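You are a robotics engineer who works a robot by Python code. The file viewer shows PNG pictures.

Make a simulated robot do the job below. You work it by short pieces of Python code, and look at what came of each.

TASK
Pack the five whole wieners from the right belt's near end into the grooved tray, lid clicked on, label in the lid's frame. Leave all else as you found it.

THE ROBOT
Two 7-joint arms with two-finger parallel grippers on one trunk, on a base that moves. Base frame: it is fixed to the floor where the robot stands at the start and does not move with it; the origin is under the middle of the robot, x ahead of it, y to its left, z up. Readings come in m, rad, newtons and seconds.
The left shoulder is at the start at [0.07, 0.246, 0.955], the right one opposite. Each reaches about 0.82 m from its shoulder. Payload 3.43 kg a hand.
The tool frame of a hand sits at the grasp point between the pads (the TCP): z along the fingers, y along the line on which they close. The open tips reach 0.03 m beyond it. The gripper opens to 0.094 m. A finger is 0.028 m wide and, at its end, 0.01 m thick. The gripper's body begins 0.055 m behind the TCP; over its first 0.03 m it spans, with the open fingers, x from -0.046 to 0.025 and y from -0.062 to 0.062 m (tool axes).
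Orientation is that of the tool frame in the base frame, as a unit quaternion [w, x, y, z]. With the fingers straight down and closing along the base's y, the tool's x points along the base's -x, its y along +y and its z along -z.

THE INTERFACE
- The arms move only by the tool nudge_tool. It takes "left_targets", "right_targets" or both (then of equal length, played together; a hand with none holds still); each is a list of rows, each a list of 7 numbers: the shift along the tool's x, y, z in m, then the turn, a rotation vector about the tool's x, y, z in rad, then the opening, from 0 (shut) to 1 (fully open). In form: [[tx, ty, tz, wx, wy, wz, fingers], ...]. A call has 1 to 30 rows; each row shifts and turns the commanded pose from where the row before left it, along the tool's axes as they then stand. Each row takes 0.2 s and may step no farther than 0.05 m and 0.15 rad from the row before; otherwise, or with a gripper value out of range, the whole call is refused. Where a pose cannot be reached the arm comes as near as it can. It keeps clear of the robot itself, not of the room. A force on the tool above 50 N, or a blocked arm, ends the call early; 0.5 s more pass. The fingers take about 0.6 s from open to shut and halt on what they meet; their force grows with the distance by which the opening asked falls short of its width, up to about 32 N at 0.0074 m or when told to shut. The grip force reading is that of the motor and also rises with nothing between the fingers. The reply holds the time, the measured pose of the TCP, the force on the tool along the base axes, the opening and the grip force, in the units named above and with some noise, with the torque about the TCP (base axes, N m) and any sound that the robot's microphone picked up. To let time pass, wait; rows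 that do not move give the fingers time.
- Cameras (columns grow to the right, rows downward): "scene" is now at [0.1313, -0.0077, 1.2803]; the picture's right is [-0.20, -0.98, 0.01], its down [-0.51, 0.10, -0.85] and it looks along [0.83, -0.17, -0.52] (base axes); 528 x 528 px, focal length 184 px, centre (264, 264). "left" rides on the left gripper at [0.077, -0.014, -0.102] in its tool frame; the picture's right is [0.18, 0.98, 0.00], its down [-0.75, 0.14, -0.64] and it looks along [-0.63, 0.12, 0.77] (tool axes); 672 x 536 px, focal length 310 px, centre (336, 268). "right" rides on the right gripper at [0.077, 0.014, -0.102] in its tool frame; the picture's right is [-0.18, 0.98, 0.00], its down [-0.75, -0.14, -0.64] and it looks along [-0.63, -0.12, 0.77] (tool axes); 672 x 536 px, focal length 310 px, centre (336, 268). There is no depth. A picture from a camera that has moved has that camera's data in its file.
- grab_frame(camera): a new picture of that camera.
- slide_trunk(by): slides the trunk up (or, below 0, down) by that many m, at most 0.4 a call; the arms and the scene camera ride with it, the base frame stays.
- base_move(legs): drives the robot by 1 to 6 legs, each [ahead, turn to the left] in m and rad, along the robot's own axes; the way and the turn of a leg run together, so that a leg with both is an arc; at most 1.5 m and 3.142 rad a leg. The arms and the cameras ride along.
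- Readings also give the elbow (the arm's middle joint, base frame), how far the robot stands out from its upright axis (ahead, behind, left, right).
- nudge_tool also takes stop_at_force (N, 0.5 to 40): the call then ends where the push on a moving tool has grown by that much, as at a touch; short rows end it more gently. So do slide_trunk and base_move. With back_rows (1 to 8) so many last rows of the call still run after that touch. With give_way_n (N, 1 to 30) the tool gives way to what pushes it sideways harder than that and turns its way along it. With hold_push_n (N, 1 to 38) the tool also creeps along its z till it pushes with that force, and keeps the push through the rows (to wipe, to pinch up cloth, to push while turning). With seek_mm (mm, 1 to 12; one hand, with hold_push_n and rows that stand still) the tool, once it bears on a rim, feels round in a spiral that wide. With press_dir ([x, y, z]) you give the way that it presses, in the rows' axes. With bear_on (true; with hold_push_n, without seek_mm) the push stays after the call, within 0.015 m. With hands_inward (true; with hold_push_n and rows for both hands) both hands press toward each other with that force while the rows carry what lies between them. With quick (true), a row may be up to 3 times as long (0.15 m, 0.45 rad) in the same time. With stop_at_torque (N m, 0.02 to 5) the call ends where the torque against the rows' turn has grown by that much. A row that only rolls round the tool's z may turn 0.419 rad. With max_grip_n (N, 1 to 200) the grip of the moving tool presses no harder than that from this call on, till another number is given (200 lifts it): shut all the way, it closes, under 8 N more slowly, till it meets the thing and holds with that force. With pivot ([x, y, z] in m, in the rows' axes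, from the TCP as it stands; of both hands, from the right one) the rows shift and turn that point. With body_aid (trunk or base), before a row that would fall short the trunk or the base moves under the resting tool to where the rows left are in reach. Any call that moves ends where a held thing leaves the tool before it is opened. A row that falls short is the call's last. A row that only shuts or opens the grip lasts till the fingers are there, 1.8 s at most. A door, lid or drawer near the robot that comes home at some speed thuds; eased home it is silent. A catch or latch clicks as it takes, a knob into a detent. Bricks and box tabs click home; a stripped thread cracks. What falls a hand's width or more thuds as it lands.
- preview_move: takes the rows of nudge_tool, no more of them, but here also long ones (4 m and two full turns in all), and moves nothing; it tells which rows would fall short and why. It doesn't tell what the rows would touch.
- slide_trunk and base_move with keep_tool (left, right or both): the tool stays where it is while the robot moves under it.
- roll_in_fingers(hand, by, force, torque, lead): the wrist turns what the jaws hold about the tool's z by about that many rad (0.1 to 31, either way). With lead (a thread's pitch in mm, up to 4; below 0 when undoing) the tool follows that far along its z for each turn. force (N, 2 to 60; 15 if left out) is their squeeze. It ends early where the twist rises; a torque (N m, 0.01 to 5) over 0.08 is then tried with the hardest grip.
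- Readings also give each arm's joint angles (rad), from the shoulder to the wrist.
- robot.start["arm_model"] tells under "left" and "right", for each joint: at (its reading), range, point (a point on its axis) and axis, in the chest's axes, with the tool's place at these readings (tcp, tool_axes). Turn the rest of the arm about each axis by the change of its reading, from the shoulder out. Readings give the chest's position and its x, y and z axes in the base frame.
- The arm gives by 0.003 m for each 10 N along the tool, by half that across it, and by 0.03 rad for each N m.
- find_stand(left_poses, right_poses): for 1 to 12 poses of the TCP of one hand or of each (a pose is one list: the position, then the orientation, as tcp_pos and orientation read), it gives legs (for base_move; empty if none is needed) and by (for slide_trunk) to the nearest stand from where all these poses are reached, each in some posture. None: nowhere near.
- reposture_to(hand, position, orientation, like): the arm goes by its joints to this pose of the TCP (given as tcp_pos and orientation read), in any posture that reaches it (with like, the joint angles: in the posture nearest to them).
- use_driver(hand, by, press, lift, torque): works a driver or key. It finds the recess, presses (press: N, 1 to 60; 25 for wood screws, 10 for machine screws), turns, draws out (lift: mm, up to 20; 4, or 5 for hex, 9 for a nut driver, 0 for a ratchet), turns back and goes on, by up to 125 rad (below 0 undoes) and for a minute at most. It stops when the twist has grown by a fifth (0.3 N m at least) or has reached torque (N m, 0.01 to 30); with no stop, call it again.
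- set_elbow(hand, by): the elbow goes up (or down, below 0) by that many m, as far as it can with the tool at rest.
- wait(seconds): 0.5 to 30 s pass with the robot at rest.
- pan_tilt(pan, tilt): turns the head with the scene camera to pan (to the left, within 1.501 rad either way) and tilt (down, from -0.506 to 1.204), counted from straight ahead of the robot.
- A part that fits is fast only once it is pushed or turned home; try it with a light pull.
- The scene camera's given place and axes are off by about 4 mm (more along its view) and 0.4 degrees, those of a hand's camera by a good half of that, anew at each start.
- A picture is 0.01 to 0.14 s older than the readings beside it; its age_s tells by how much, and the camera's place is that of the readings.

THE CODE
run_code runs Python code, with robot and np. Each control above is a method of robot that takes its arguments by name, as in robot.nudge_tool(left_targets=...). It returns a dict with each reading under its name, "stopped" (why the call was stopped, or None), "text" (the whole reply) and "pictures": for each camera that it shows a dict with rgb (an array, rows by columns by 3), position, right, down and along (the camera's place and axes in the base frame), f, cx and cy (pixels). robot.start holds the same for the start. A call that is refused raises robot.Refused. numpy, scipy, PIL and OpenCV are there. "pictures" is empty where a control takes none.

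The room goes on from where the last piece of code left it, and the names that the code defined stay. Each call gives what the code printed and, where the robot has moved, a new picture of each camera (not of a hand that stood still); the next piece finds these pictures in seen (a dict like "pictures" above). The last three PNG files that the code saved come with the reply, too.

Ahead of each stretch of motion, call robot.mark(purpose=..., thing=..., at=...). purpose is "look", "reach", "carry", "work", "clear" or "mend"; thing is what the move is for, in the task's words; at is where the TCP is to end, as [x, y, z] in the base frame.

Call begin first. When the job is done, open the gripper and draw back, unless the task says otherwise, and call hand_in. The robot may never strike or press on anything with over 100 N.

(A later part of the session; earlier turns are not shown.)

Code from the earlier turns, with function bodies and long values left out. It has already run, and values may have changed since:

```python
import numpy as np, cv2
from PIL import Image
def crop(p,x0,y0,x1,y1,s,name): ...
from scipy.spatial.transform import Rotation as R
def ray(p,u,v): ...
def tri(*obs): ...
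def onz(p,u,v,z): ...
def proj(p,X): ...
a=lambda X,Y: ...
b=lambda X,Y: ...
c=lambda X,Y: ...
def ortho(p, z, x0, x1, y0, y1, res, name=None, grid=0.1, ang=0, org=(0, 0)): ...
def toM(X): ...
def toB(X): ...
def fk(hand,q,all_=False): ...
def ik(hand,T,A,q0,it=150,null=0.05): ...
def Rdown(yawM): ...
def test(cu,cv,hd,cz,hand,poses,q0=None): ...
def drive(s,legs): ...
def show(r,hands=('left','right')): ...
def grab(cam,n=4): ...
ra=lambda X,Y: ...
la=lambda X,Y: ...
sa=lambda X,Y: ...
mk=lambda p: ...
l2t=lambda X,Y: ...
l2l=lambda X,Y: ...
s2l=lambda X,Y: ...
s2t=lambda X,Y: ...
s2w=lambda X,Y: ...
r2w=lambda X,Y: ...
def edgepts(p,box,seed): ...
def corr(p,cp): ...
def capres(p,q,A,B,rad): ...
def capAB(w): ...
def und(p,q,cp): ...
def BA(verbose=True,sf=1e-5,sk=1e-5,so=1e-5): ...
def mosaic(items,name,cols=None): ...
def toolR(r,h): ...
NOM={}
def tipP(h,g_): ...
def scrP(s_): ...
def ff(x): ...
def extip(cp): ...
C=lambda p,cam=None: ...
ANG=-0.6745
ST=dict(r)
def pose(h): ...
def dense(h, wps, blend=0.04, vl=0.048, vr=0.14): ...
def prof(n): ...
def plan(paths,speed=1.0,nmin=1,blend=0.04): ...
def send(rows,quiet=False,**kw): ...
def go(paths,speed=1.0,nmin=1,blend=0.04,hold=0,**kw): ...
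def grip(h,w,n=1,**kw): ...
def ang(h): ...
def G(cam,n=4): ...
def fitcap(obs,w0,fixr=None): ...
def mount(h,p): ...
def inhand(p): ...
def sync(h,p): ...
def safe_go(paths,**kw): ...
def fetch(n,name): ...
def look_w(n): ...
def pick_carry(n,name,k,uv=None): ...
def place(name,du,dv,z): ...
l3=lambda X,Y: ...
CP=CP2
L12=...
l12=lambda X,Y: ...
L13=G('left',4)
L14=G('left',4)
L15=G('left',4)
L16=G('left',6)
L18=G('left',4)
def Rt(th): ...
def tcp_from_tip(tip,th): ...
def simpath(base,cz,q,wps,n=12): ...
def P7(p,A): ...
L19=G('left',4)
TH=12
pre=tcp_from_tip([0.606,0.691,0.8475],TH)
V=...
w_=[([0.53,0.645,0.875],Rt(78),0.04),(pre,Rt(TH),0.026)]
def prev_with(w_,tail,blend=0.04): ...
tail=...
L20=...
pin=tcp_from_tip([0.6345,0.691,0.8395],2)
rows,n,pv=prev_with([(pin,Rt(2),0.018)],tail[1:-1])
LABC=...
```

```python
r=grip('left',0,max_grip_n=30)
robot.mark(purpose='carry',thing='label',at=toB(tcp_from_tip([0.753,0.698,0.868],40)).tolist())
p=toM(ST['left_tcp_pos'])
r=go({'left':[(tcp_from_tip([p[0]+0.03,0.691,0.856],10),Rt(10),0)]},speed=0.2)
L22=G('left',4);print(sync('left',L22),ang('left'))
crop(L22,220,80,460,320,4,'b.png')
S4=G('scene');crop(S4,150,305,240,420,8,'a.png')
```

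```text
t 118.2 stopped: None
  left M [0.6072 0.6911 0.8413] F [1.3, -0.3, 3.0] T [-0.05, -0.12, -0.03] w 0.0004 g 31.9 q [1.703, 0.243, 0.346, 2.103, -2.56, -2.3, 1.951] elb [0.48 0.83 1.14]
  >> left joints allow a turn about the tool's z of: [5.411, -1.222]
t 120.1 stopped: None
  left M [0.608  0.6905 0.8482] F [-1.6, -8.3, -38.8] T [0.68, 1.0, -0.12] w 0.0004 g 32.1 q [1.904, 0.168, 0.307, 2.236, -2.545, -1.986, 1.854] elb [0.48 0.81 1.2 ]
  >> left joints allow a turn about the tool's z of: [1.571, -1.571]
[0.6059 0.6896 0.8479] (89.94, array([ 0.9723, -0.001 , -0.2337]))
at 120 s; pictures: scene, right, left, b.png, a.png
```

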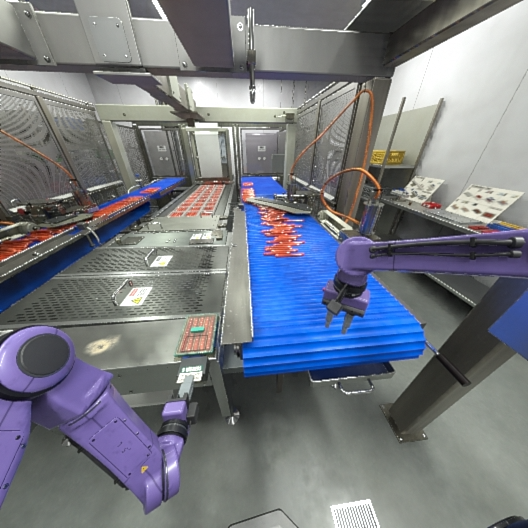

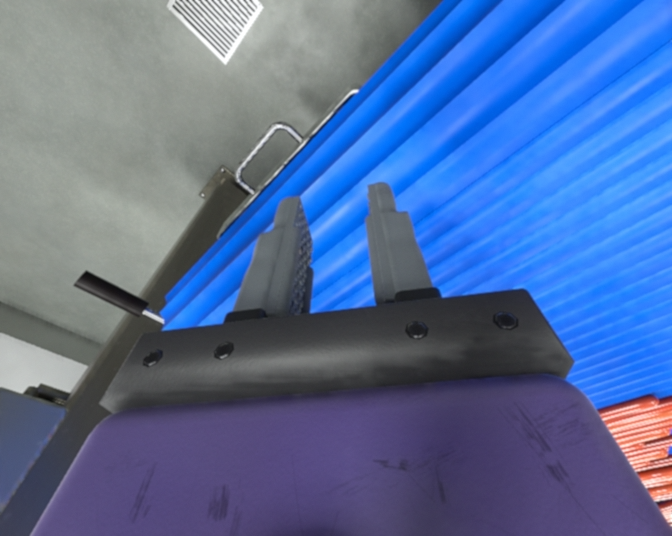

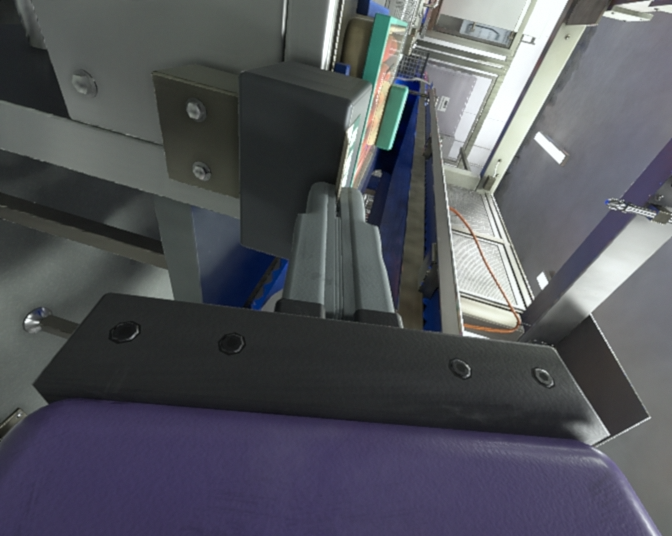

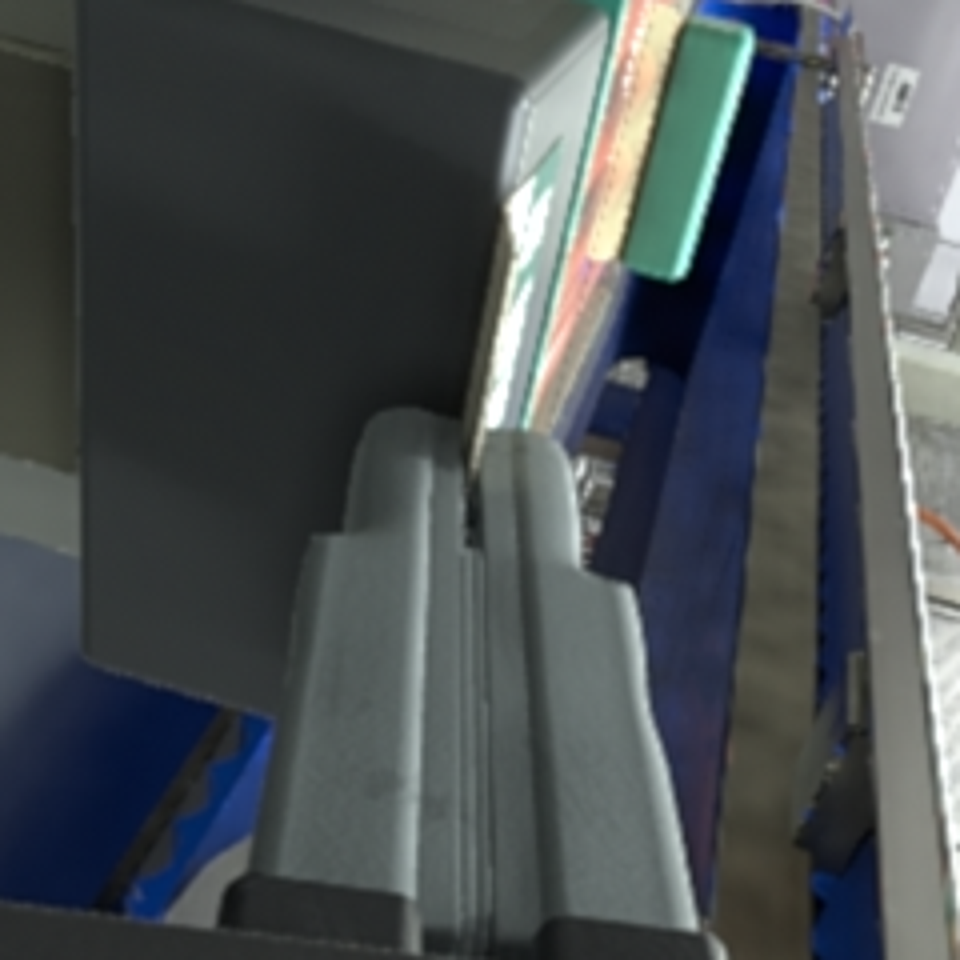

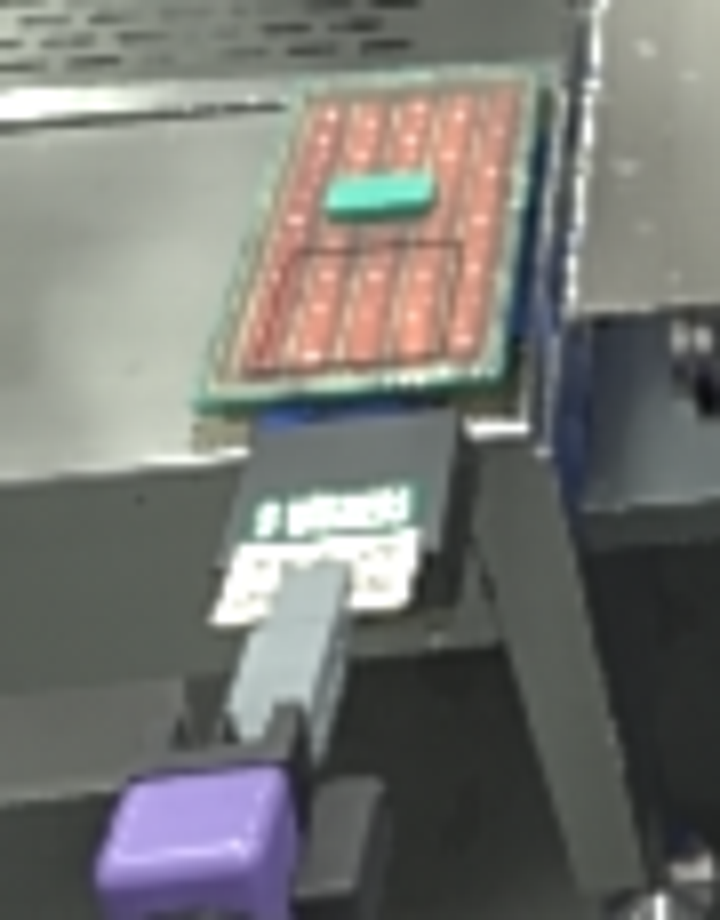

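```python
def setcmd(tip,th):
    ST['left_tcp_pos']=toB(tcp_from_tip(tip,th));q=R.from_matrix(Rt(th)).as_quat();ST['left_orientation']=[q[3],q[0],q[1],q[2]]
CMD=[np.array([p[0]+0.03,0.691,0.856]),10]
def tipgo(tip,th,o=0,**kw):
    setcmd(*CMD);r=go({'left':[(tcp_from_tip(tip,th),Rt(th),o)]},**kw);CMD[:]=[np.array(tip),th]
    A=toolR(ST,'left');print('   tip',toM(np.array(ST['left_tcp_pos'])+0.03*A[:,2]),'tilt %.1f'%np.degrees(np.arcsin(-A[2,2])),'F_M',toM(r['left_wrist_force']),'T_M',toM(r['left_torque']))
    return r
robot.mark(purpose='work',thing='label',at=toB(tcp_from_tip([0.62,0.691,0.845],12)).tolist())
r=tipgo([0.6325,0.691,0.8425],12,speed=0.15,hold=2)
L23=G('left',4);crop(L23,220,80,460,320,4,'b.png')
```

```text
t 121.3 stopped: None
  left M [0.6077 0.6905 0.8468] F [8.4, -9.0, -3.9] T [0.09, -0.04, 0.13] w 0.0002 g 32.0 q [1.885, 0.171, 0.305, 2.22, -2.55, -2.007, 1.862] elb [0.48 0.81 1.2 ]
  >> left joints allow a turn about the tool's z of: [1.396, -1.571]
   tip [0.637  0.6905 0.8404] tilt 12.2 F_M [12.1811 -1.7833 -3.9   ] T_M [0.0953 0.025  0.13  ]
at 121 s; pictures: scene, b.png
```

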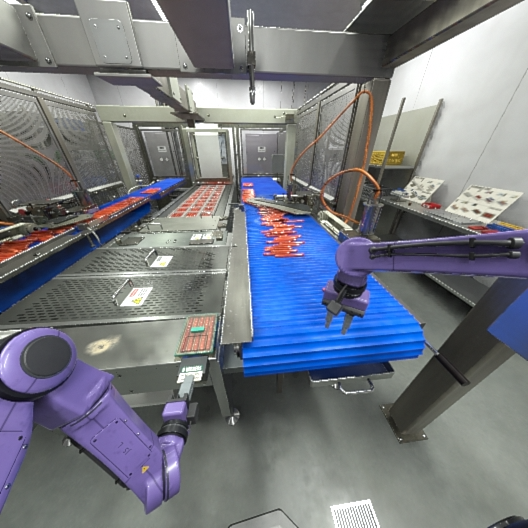

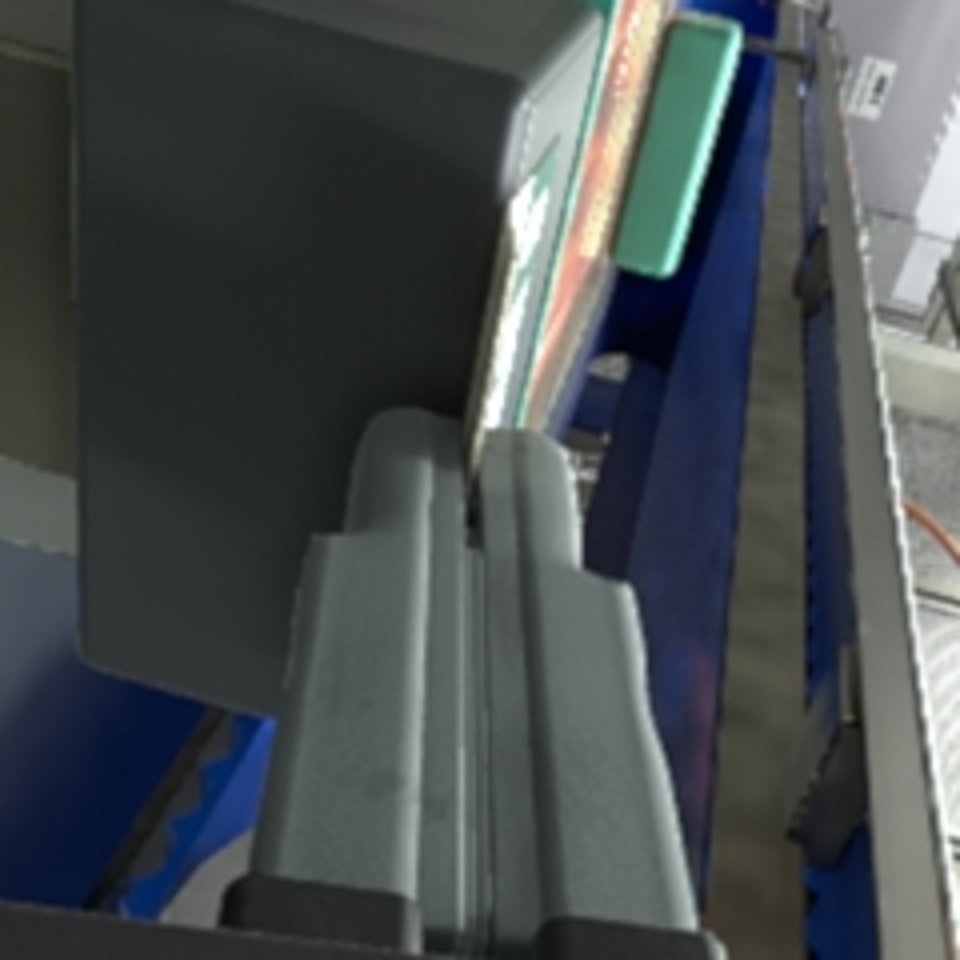

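```python
setcmd(*CMD)
print(prev_with([(tcp_from_tip([0.636,0.691,0.843],35),Rt(35),0)],[(tcp_from_tip([0.638,0.691,0.844],50),Rt(50)),(tcp_from_tip([0.638,0.691,0.844],65),Rt(65)),(tcp_from_tip([0.638,0.691,0.844],80),Rt(80))])[1:])
r=tipgo([0.636,0.691,0.843],35,speed=0.45,hold=2)
L24=G('left',4);crop(L24,220,80,460,320,4,'b.png')
```

```text
(5, 'every row is in reach')
t 123.7 stopped: None
  left M [0.6124 0.6912 0.8604] F [4.3, -4.2, -0.7] T [-0.12, 0.03, -0.09] w 0.0002 g 32.0 q [2.239, 0.086, 0.291, 2.314, -2.599, -1.22, 1.583] elb [0.44 0.79 1.29]
  >> left joints allow a turn about the tool's z of: [0.873, -3.316]
   tip [0.6369 0.6911 0.8432] tilt 35.1 F_M [ 5.9813 -0.5949 -0.7   ] T_M [-0.1125 -0.0515 -0.09  ]
at 124 s; pictures: scene, left, b.png
```

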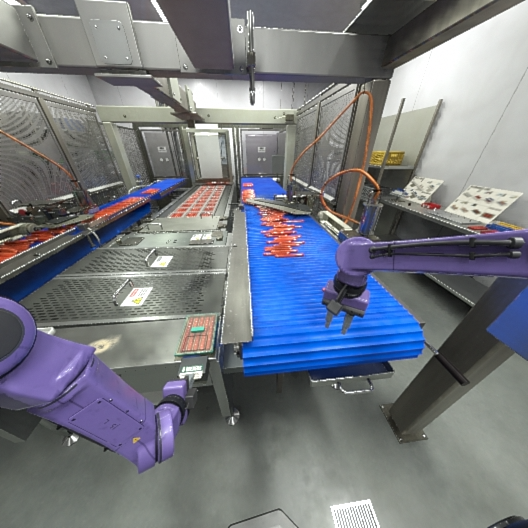

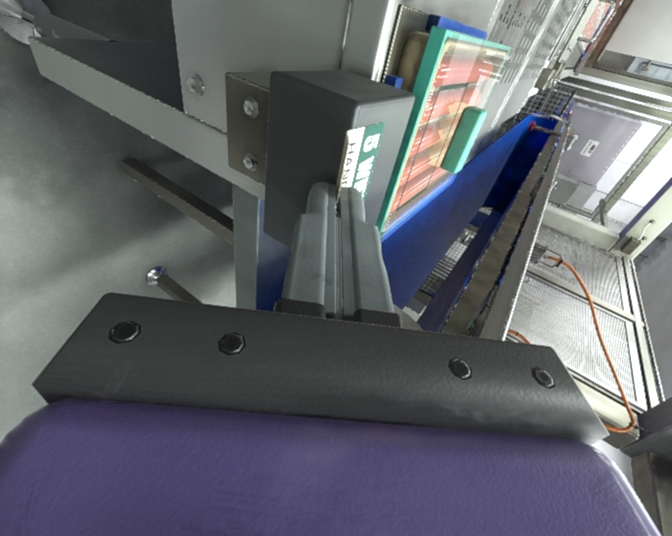

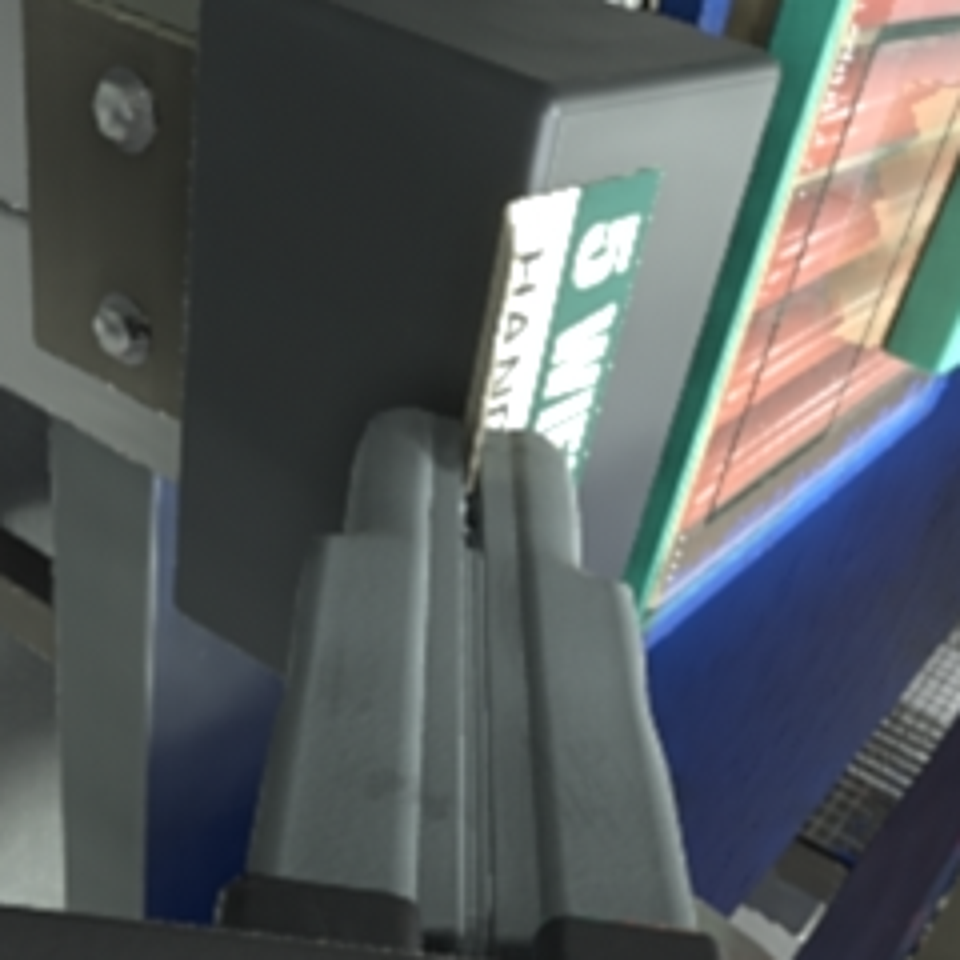

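```python
def onv(p,u,v,vv):
    o,d=ray(C(p),u,v);o=toM(o);d=toM(d);return o+d*(vv-o[1])/d[1]
crop(L24,320,100,400,200,11,'a.png');crop(L22,320,100,400,200,11,'b.png')
for n,X,Y in[('near',508,235),('hinge',509,203),('green',582,185),('far',660,168)]:print(n,onv(L24,220+X/4,80+Y/4,0.7258))
for n,X,Y in[('blk nl',552,100),('blk fl',778,66)]:print(n,onv(L24,220+X/4,80+Y/4,0.7338))
```

```text
near [0.6297 0.7258 0.8463]
hinge [0.6381 0.7258 0.8409]
green [0.6524 0.7258 0.841 ]
far [0.6694 0.7258 0.8417]
blk nl [0.6471 0.7338 0.8382]
blk fl [0.7045 0.7338 0.8388]
at 124 s; pictures: a.png, b.png
```

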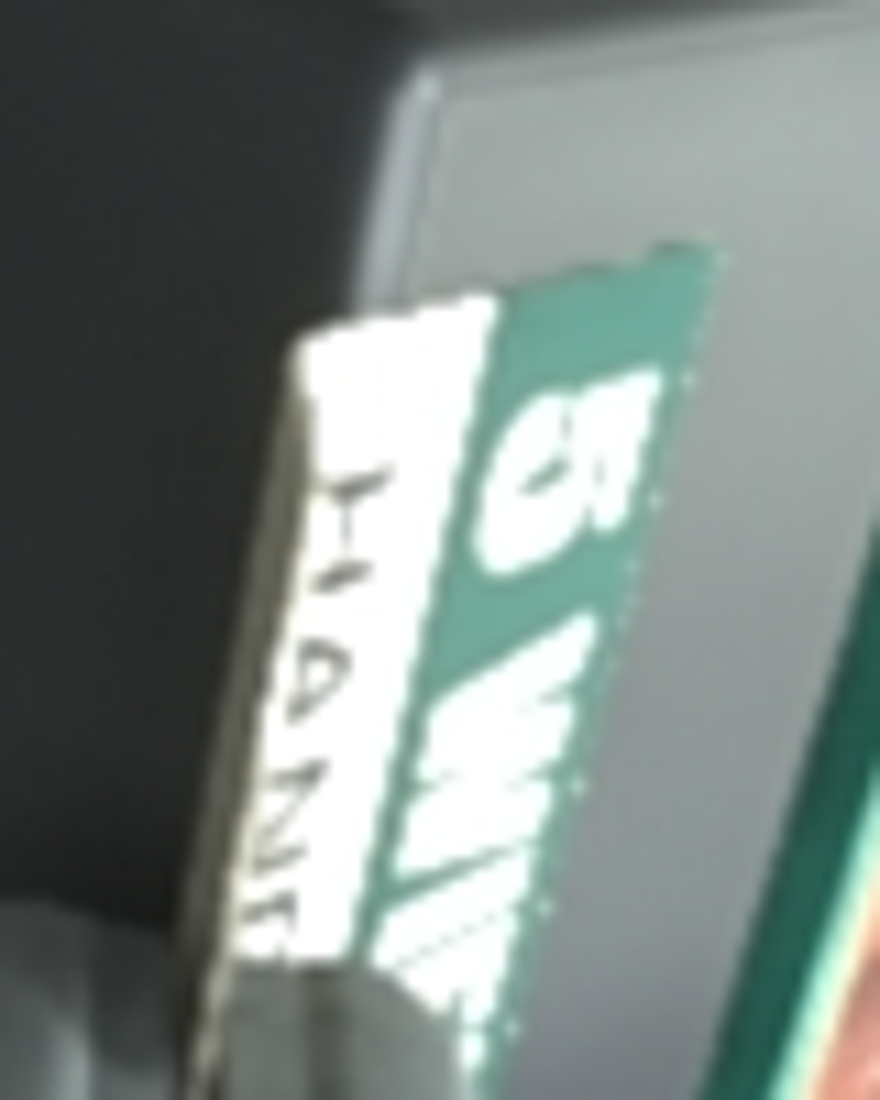

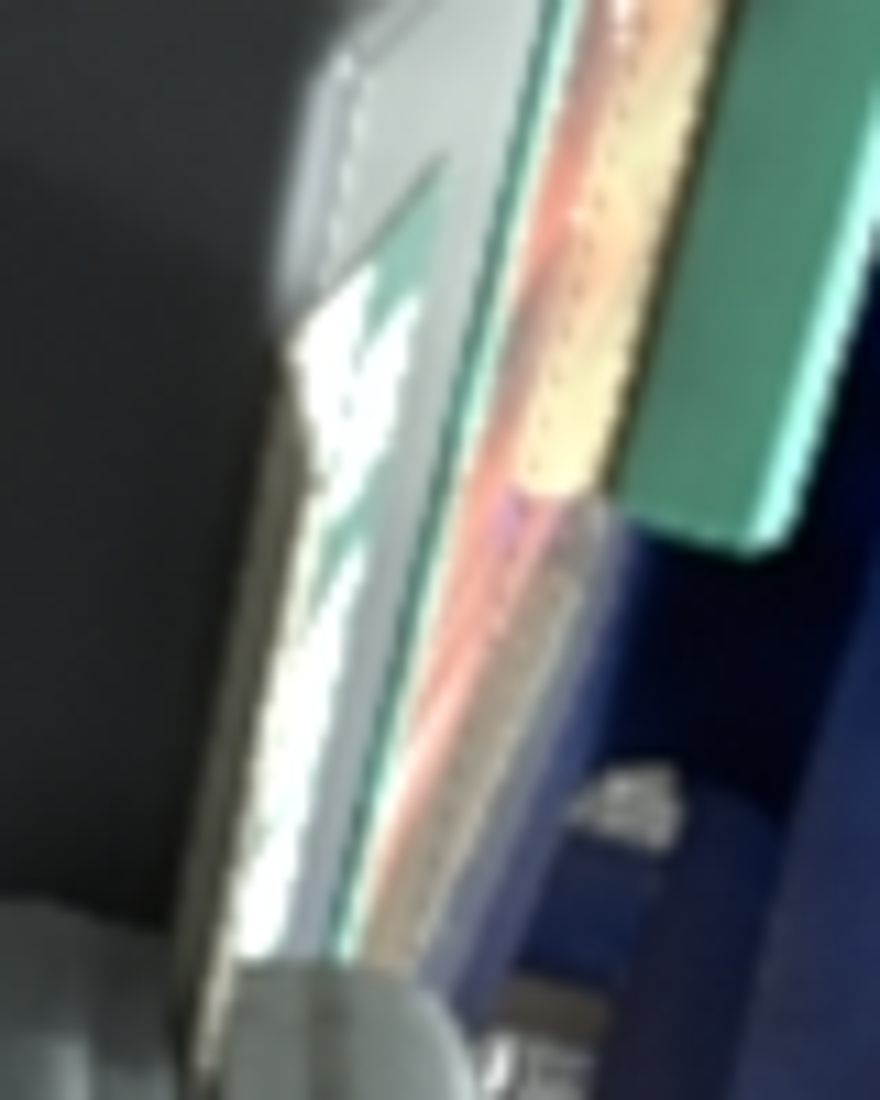

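```python
r=tipgo([0.6365,0.691,0.8475],45,speed=0.35,hold=2)
L25=G('left',4);crop(L25,220,80,460,320,4,'b.png')
```

```text
t 125.3 stopped: None
  left M [0.6174 0.6905 0.8643] F [3.9, -4.6, -14.0] T [0.03, 0.25, -0.13] w 0.0002 g 31.9 q [2.368, 0.044, 0.283, 2.29, -2.588, -0.833, 1.428] elb [0.43 0.77 1.32]
  >> left joints allow a turn about the tool's z of: [0.873, -2.618]
   tip [0.6383 0.6905 0.8427] tilt 45.9 F_M [  5.9187  -1.1571 -14.    ] T_M [-0.1327  0.214  -0.13  ]
at 125 s; pictures: scene, left, b.png
```

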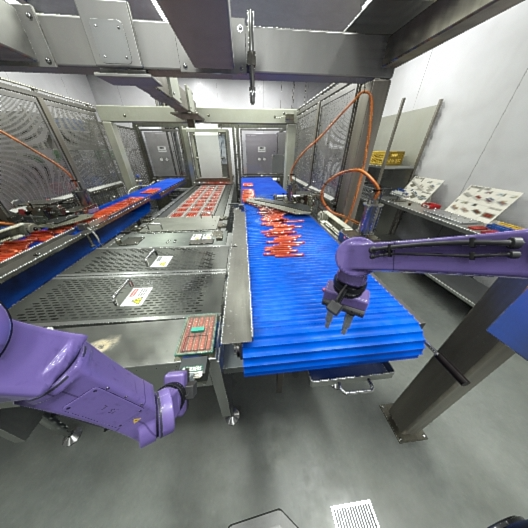

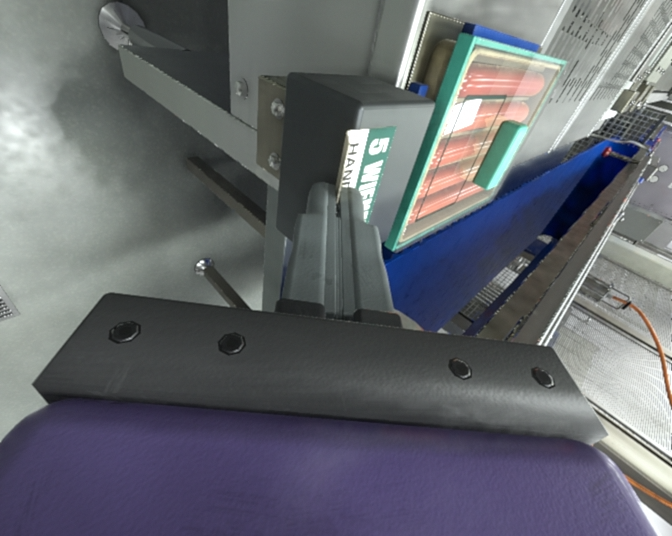

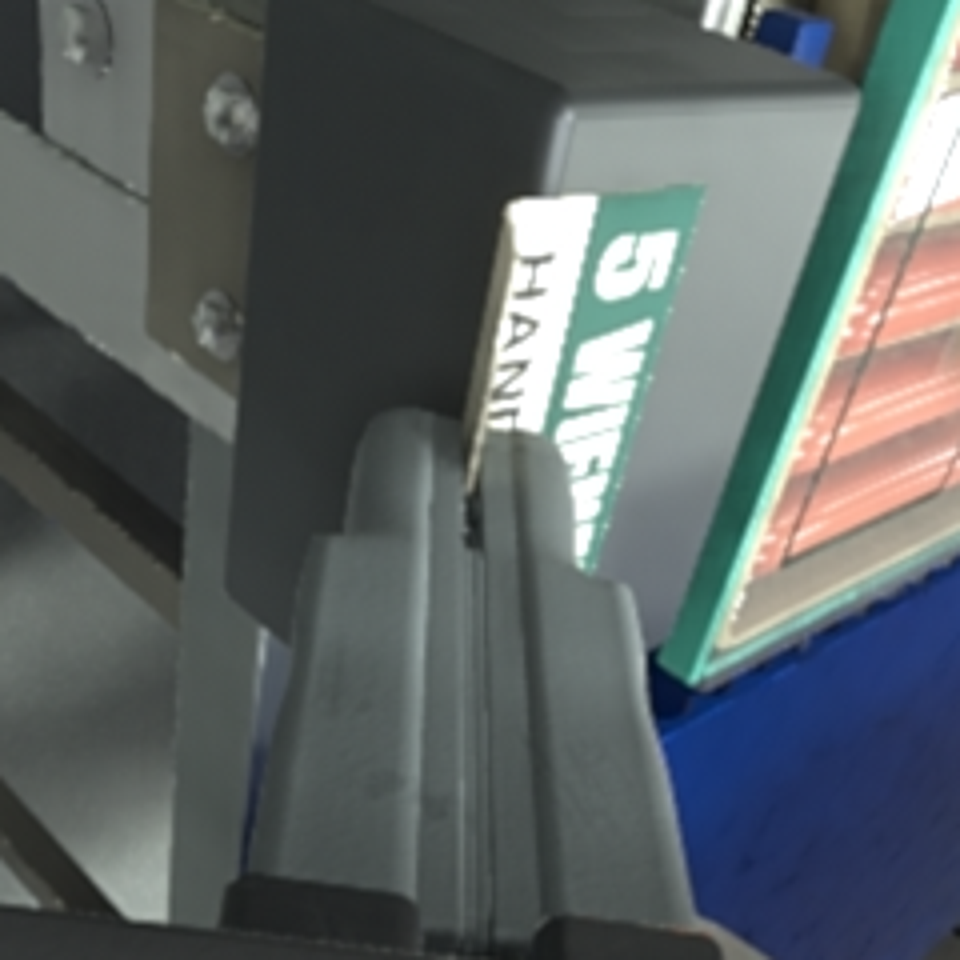

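```python
r=robot.wait(seconds=2.5);ST.update(r);show(r,['left']);print(toM(r['left_wrist_force']));print(r['text'])
L26=G('left',4);crop(L26,240,40,520,280,4,'b.png')
crop(L20,150,30,420,280,4,'a.png')
```

```text
t 127.8 stopped: None
  left M [0.6173 0.6904 0.8644] F [2.5, -5.3, -13.3] T [0.09, 0.16, -0.03] w 0.0002 g 31.6 q [2.368, 0.045, 0.283, 2.29, -2.59, -0.833, 1.428] elb [0.42 0.77 1.32]
[  5.2624  -2.5781 -13.3   ]
t: 127.8
left_tcp_pos: [0.9133, 0.1537, 0.8644]
left_orientation: [0.339, 0.835, 0.401, 0.162]
left_wrist_force: [2.5, -5.3, -13.3]
left_mean force: [2.48, -4.79, -13.03]
left_torque: [0.09, 0.16, -0.03]
left_gripper_width: 0.0002
left_grip_force: 31.6
left_joint angles: [2.368, 0.045, 0.283, 2.29, -2.59, -0.833, 1.428]
left_elbow: [0.8137, 0.3389, 1.3216]
right_tcp_pos: [0.6498, -0.1818, 1.067]
right_orientation: [0.001, 0.593, 0.805, 0.0]
right_wrist_force: [-0.3, -0.7, 0.1]
right_mean force: [-0.13, -0.11, 0.09]
right_torque: [0.03, 0.01, 0.01]
right_gripper_width: 0.0309
right_grip_force: 0.0
right_joint angles: [2.957, 0.468, 0.18, 1.986, -0.188, -1.3, 1.426]
right_elbow: [0.3454, -0.1004, 1.3869]
trunk travel left (down, up): [-0.715, 0.125]
robot x, y, heading: [0.4289, 0.2895, -0.581]
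stands out: [0.507, 0.272, 0.312, 0.443]
chest position: [0.4313, 0.2877, 1.1365]
chest axes: [[0.8344, -0.5511, -0.0022], [0.5511, 0.8344, 0.0001], [0.0018, -0.0013, 1.0]]
head pan, tilt: [-0.201, 0.559]
at 128 s; pictures: scene, b.png, a.png
```

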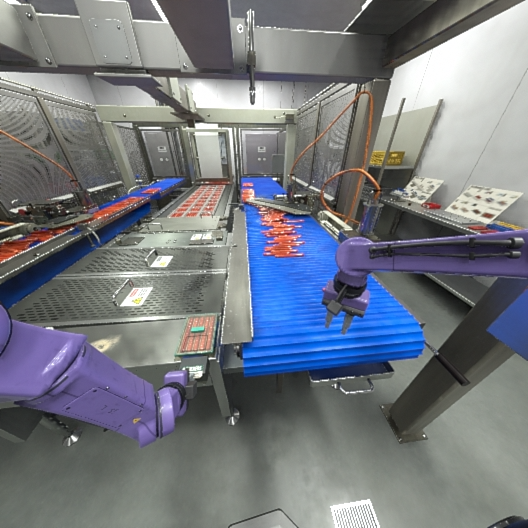

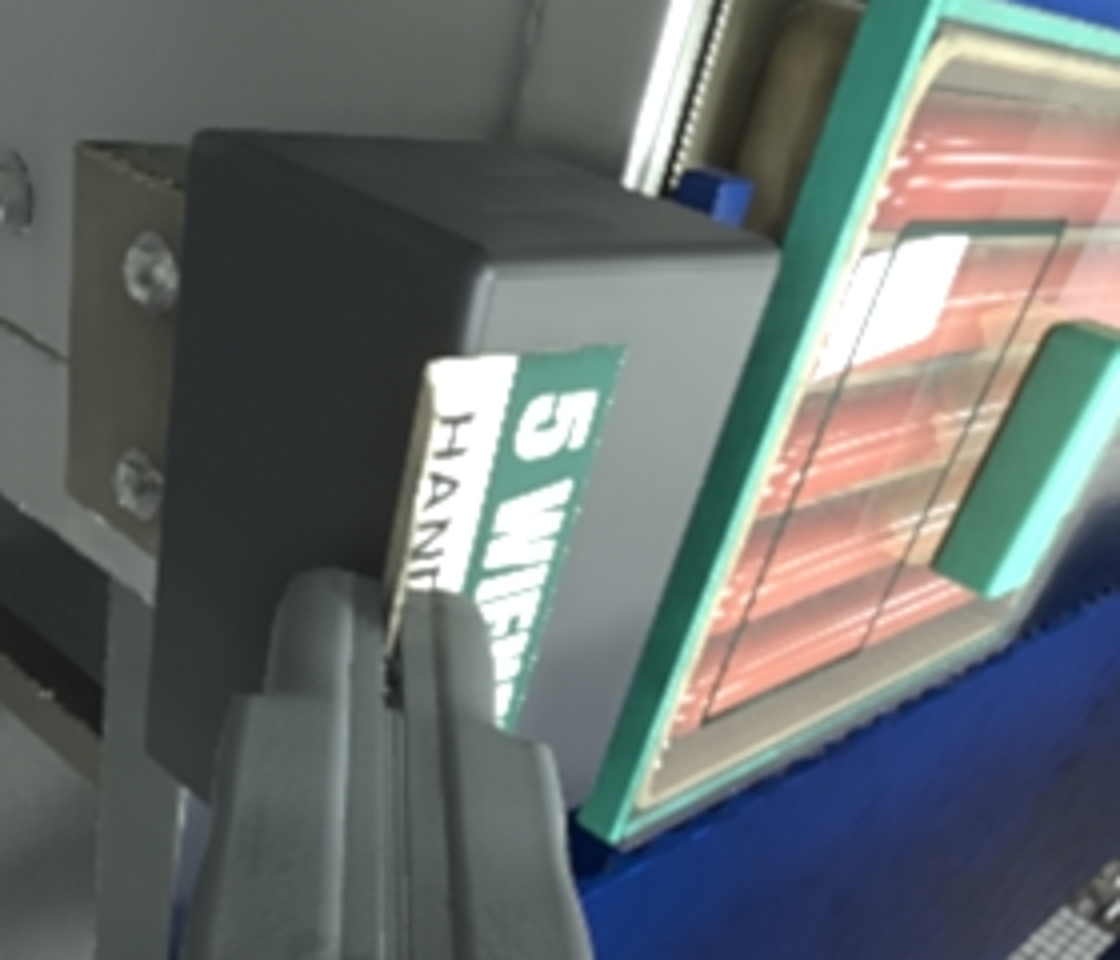

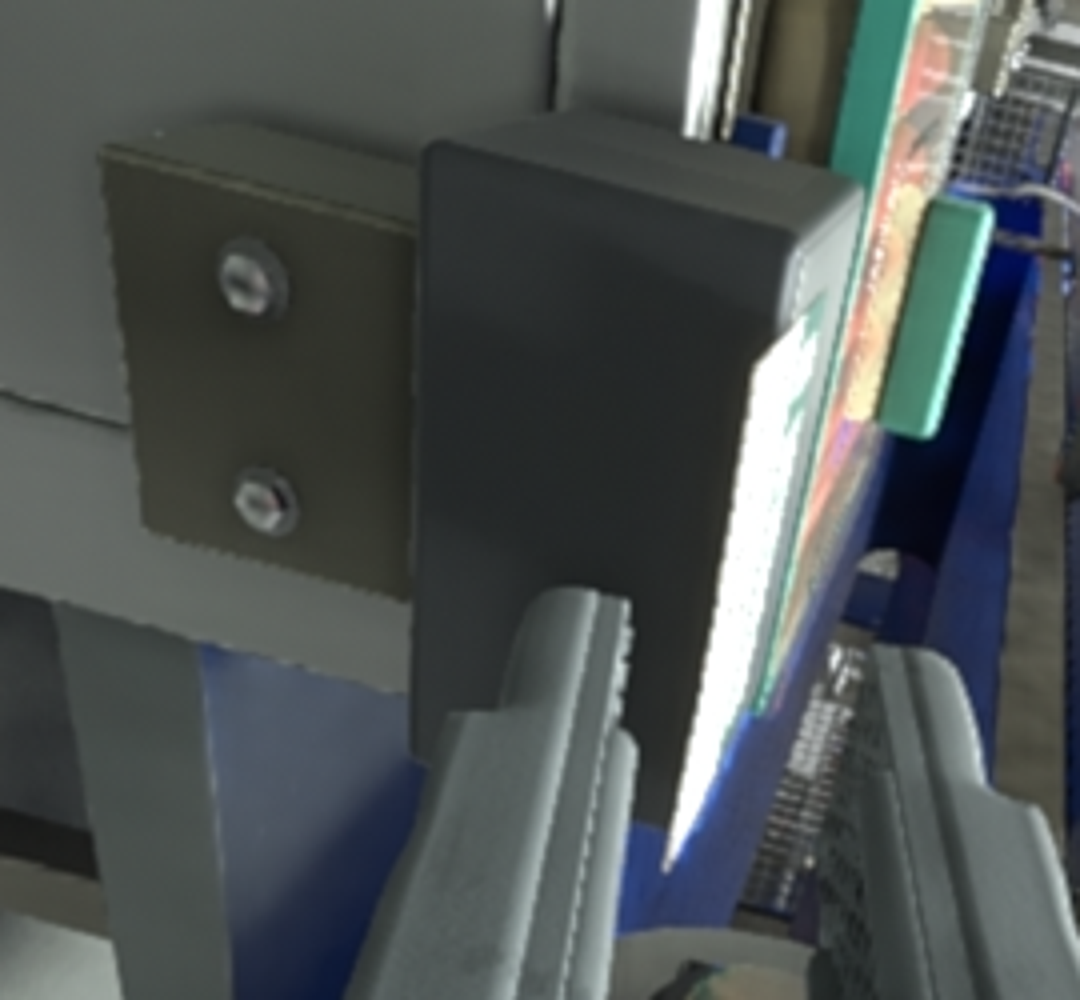

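```python
import matplotlib
matplotlib.use('Agg')
import matplotlib.pyplot as plt
fig,ax=plt.subplots(3,1,figsize=(12,12))
for n,p_ in(('L12',L12),('L13',L13),('L14',L14),('L15',L15),('L16',L16),('L18',L18),('L19',L19)):
    im=ortho(C(p_),0.8400,0.605,0.715,0.635,0.745,0.0001,None,ang=ANG,grid=0).astype(float)
    us=0.715-np.arange(im.shape[0])*0.0001;vs=0.745-np.arange(im.shape[1])*0.0001
    if n in('L12','L13','L19'):
        ax[0].plot(vs,im[(us>0.657)&(us<0.668)].mean(0)[:,0],label=n)
        ax[1].plot(us,im[:,(vs>0.728)&(vs<0.7305)].mean(1)[:,0],label=n)
    ax[2].plot(us,im[:,(vs>0.683)&(vs<0.699)].mean(1)[:,0],label=n)
for a_ in ax:a_.legend();a_.grid()
plt.tight_layout();plt.savefig('a.png',dpi=95)
```

```text
Traceback (most recent call last):
  File "code68", line 2, in <module>
    import matplotlib
ModuleNotFoundError: No module named 'matplotlib'
at 128 s; pictures: none, as the robot has not moved
```

```python
from scipy.ndimage import gaussian_filter1d
def edge(xs,pr,lo,hi,sg):
    g=gaussian_filter1d(pr,2,order=1)*sg;m=(xs>lo)&(xs<hi);i=np.argmax(np.where(m,g,-1e9));w_=np.clip(g[i-6:i+7],0,None);return float((xs[i-6:i+7]*w_).sum()/w_.sum())
ims=[]
for n,p_ in(('L12',L12),('L13',L13),('L19',L19)):
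    im=ortho(C(p_),0.8400,0.605,0.715,0.635,0.745,0.0001,None,ang=ANG,grid=0);ims.append(cv2.resize(im,(450,450),interpolation=cv2.INTER_AREA));im=im.astype(float)
    us=0.715-np.arange(im.shape[0])*0.0001;vs=0.745-np.arange(im.shape[1])*0.0001
    pr=im[(us>0.6485)&(us<0.651)].mean(0)[:,1]
    ll=edge(vs,pr,0.722,0.730,1);lr=edge(vs,pr,0.652,0.66,-1)
    pr=im[(us>0.675)&(us<0.695)].mean(0)[:,1]
    bl=edge(vs,pr,0.731,0.738,-1);br=edge(vs,pr,0.643,0.651,1)
    print(n,'label',ll,lr,'block',bl,br,'offset mm',1e3*((ll+lr)-(bl+br))/2, toM(C(p_)['position']))
Image.fromarray(np.hstack(ims)).save('a.png')
```

```text
L12 label 0.7254453811363809 0.6546101822333693 block 0.7335672905775863 0.6456205460455835 offset mm 0.43386337329021085 [0.5553 0.6763 0.9869]
L13 label 0.7262329450655262 0.6557998372450835 block 0.7342485855673969 0.6467859181251976 offset mm 0.4991393090076901 [0.5593 0.6794 0.9639]
L19 label 0.7278945109967816 0.6573556155807134 block 0.7361730520525046 0.64832449710923 offset mm 0.3762887078802013 [0.5588 0.6799 0.9722]
at 128 s; pictures: a.png
```

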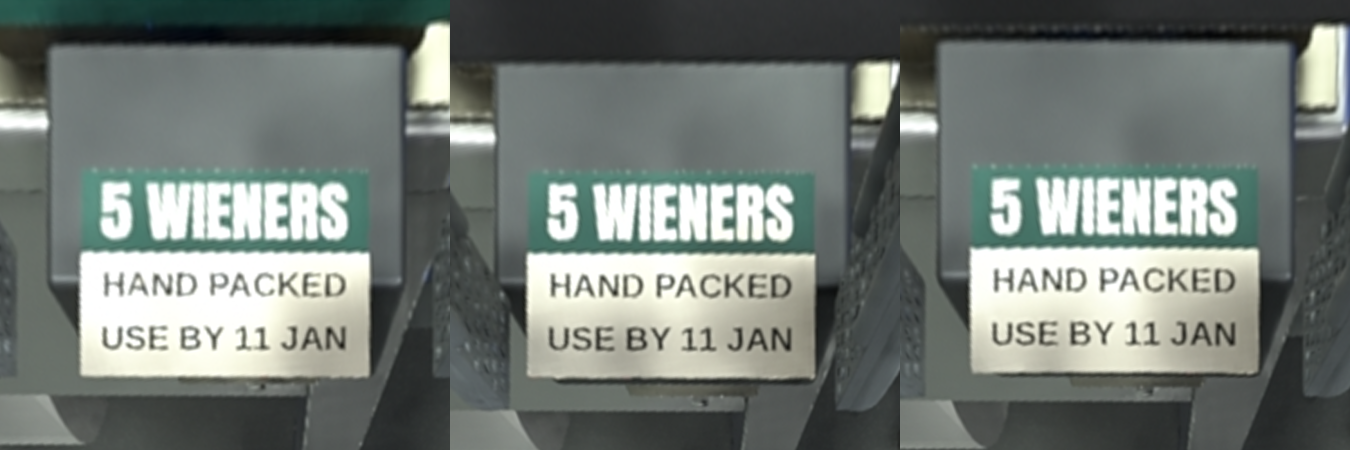

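```python
r=tipgo([0.6385,0.691,0.8475],72,speed=0.45,hold=2,max_grip_n=14)
L27=G('left',4);crop(L27,240,40,520,280,4,'b.png')
```

```text
t 131.1 stopped: None
  left M [0.6283 0.6901 0.8713] F [1.3, -3.0, -9.0] T [0.0, 0.05, 0.07] w 0.0002 g 31.7 q [2.391, 0.201, 0.37, 2.032, -1.223, -0.463, -0.202] elb [0.41 0.81 1.32]
  >> left joints allow a turn about the tool's z of: [2.967, -4.363]
   tip [0.6373 0.69   0.8427] tilt 72.5 F_M [ 2.8888 -1.5312 -9.    ] T_M [-0.0312  0.0391  0.07  ]
at 131 s; pictures: scene, left, b.png
```

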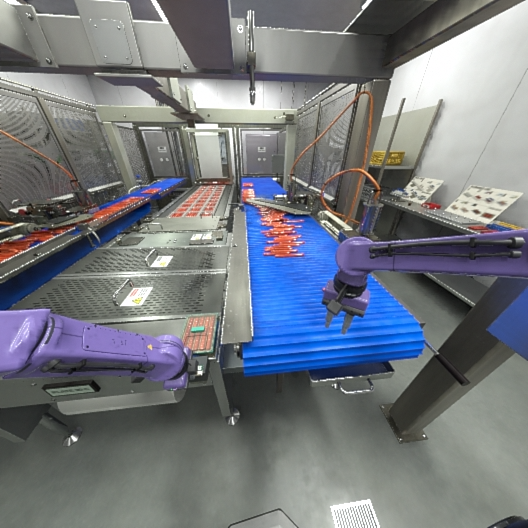

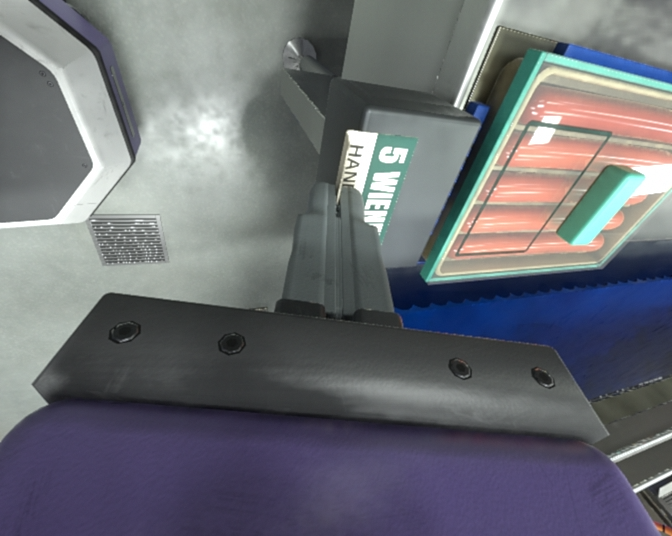

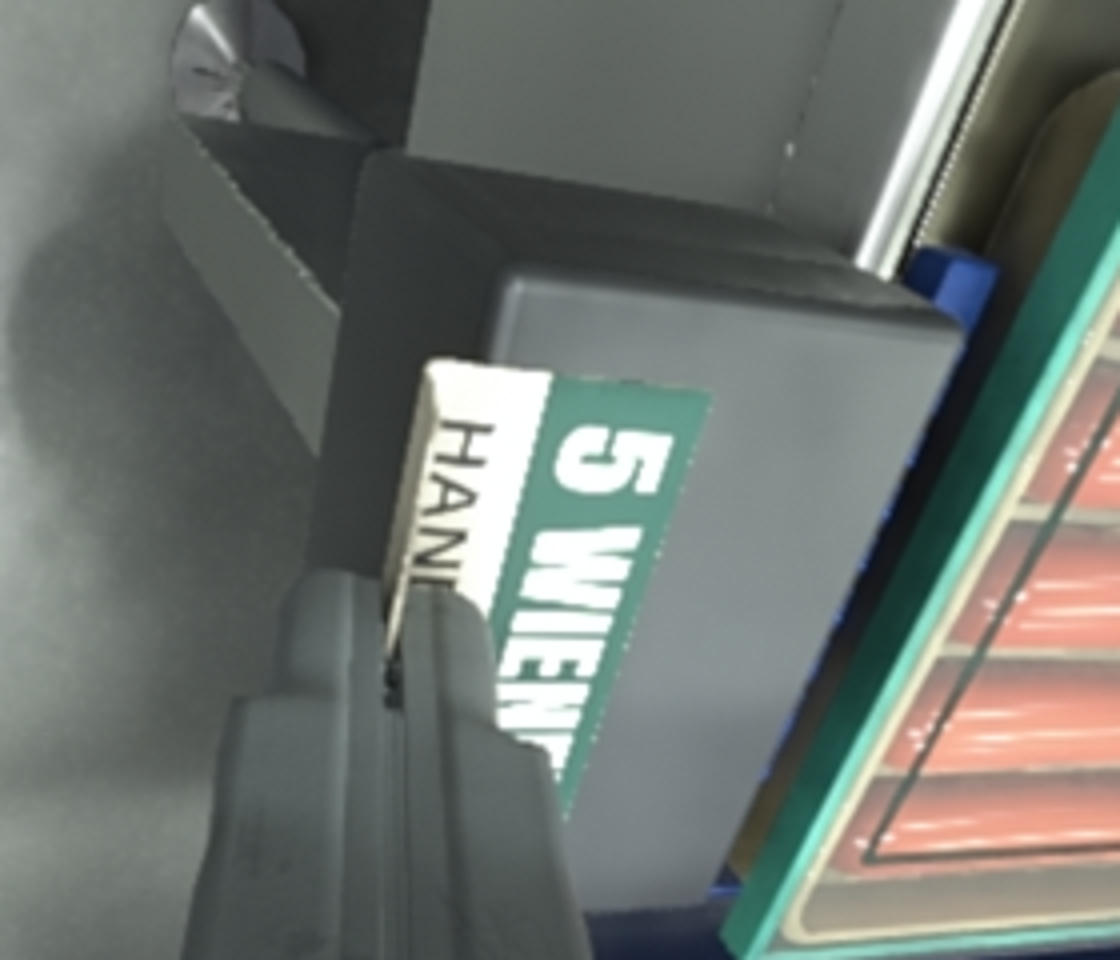

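```python
robot.mark(purpose='mend',thing='label',at=toB(tcp_from_tip([0.643,0.691,0.8395],1)).tolist())
setcmd(*CMD)
w_=[(tcp_from_tip([0.641,0.691,0.843],45),Rt(45),0),(tcp_from_tip([0.6335,0.691,0.8378],1),Rt(1),0)]
print(prev_with(w_,[])[1:])
r=go({'left':w_},speed=0.6,blend=0.0,hold=2);CMD[:]=[np.array([0.6335,0.691,0.8378]),1]
print(toM(r['left_mean force']),toM(r['left_torque']))
L28=G('left',4);crop(L28,220,80,460,320,4,'b.png')
```

```text
(11, 'every row is in reach')
t 134.9 stopped: None
  left M [0.6063 0.6891 0.841 ] F [4.5, -3.3, 5.5] T [-0.1, -0.14, 0.09] w 0.0002 g 31.4 q [1.653, 0.333, 0.4, 2.093, -2.677, -2.283, 1.852] elb [0.47 0.85 1.13]
  >> left joints allow a turn about the tool's z of: [5.411, -1.222]
[5.018  0.4017 6.43  ] [ 0.0093 -0.1718  0.09  ]
at 135 s; pictures: scene, left, b.png
```

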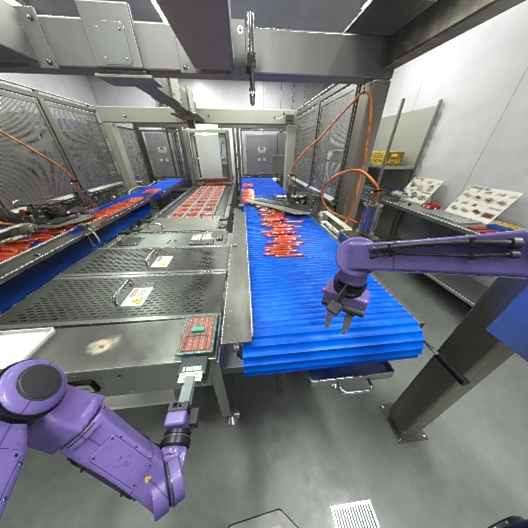

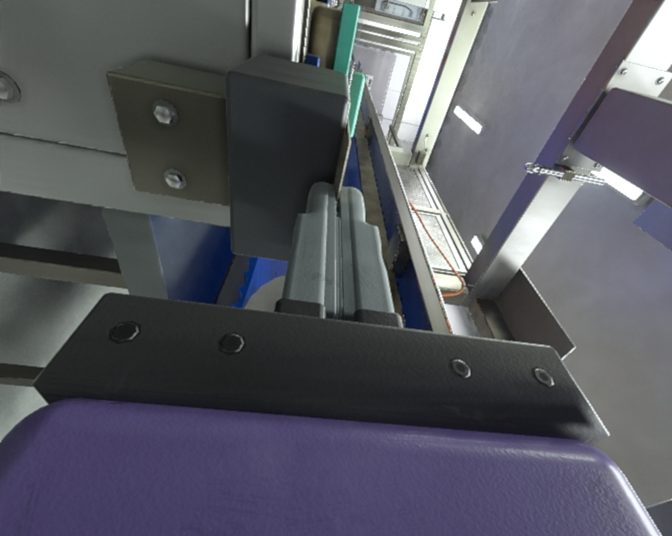

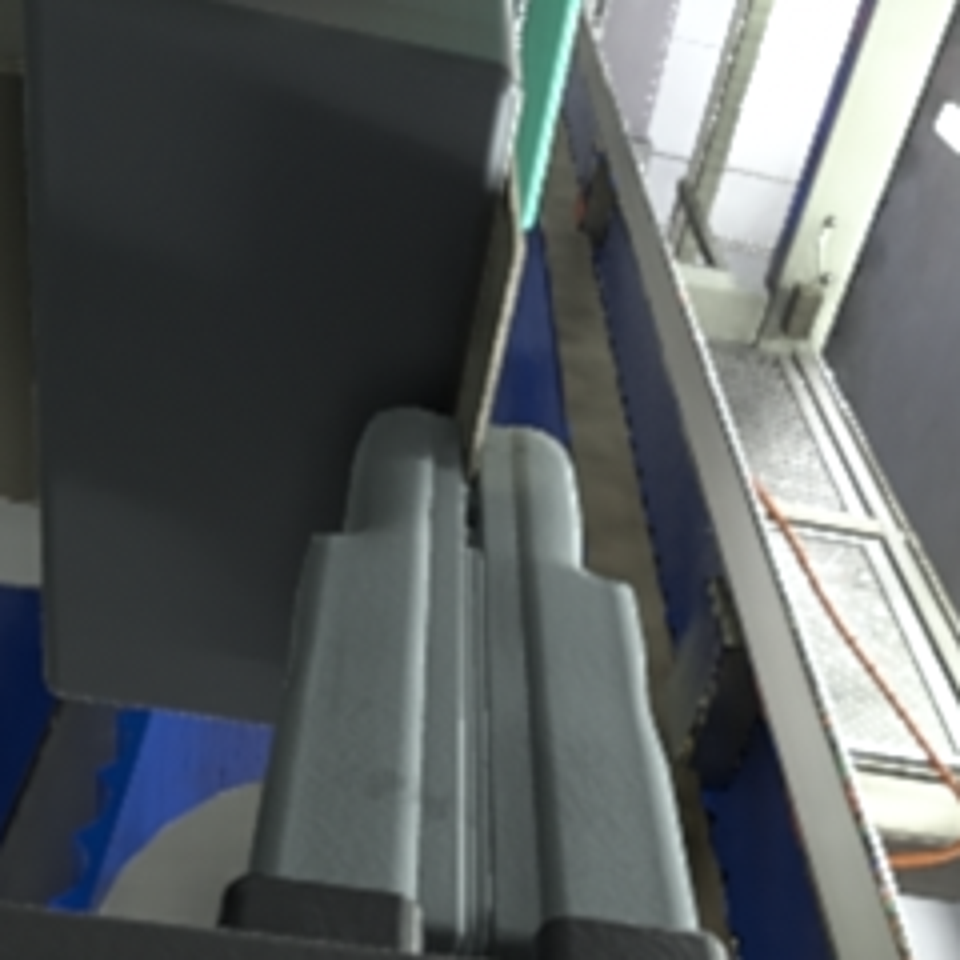

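```python
r=grip('left',0.014)
r=tipgo([0.6432,0.6905,0.8403],1,o=0.014,speed=0.12,stop_at_force=2.5)
L29=G('left',4);print(sync('left',L29),ang('left'));crop(L29,220,80,460,320,4,'b.png')
for n,X,Y in[('near',524,240)]:print(n,onv(L29,220+X/4,80+Y/4,0.7258))
```

```text
t 136.3 stopped: None
  left M [0.6063 0.6888 0.8408] F [0.5, -0.3, -0.1] T [0.04, 0.0, -0.01] w 0.0143 g 0.1 q [1.653, 0.332, 0.398, 2.093, -2.676, -2.283, 1.854] elb [0.47 0.85 1.13]
  >> left joints allow a turn about the tool's z of: [5.411, -1.222]
t 137.7 stopped: None
  left M [0.6094 0.6891 0.8423] F [-0.5, -0.3, -0.6] T [0.01, -0.01, -0.01] w 0.0143 g 0.0 q [1.707, 0.227, 0.339, 2.086, -2.562, -2.293, 1.96] elb [0.48 0.83 1.14]
  >> left joints allow a turn about the tool's z of: [5.411, -1.222]
   tip [0.6394 0.6889 0.8417] tilt 1.1 F_M [-0.2032 -0.5466 -0.6   ] T_M [ 0.0141 -0.0016 -0.01  ]
[0.6105 0.6891 0.8423] (89.68, array([ 0.9998, -0.0056, -0.0177]))
near [0.6293 0.7258 0.8422]
at 138 s; pictures: scene, left, b.png
```

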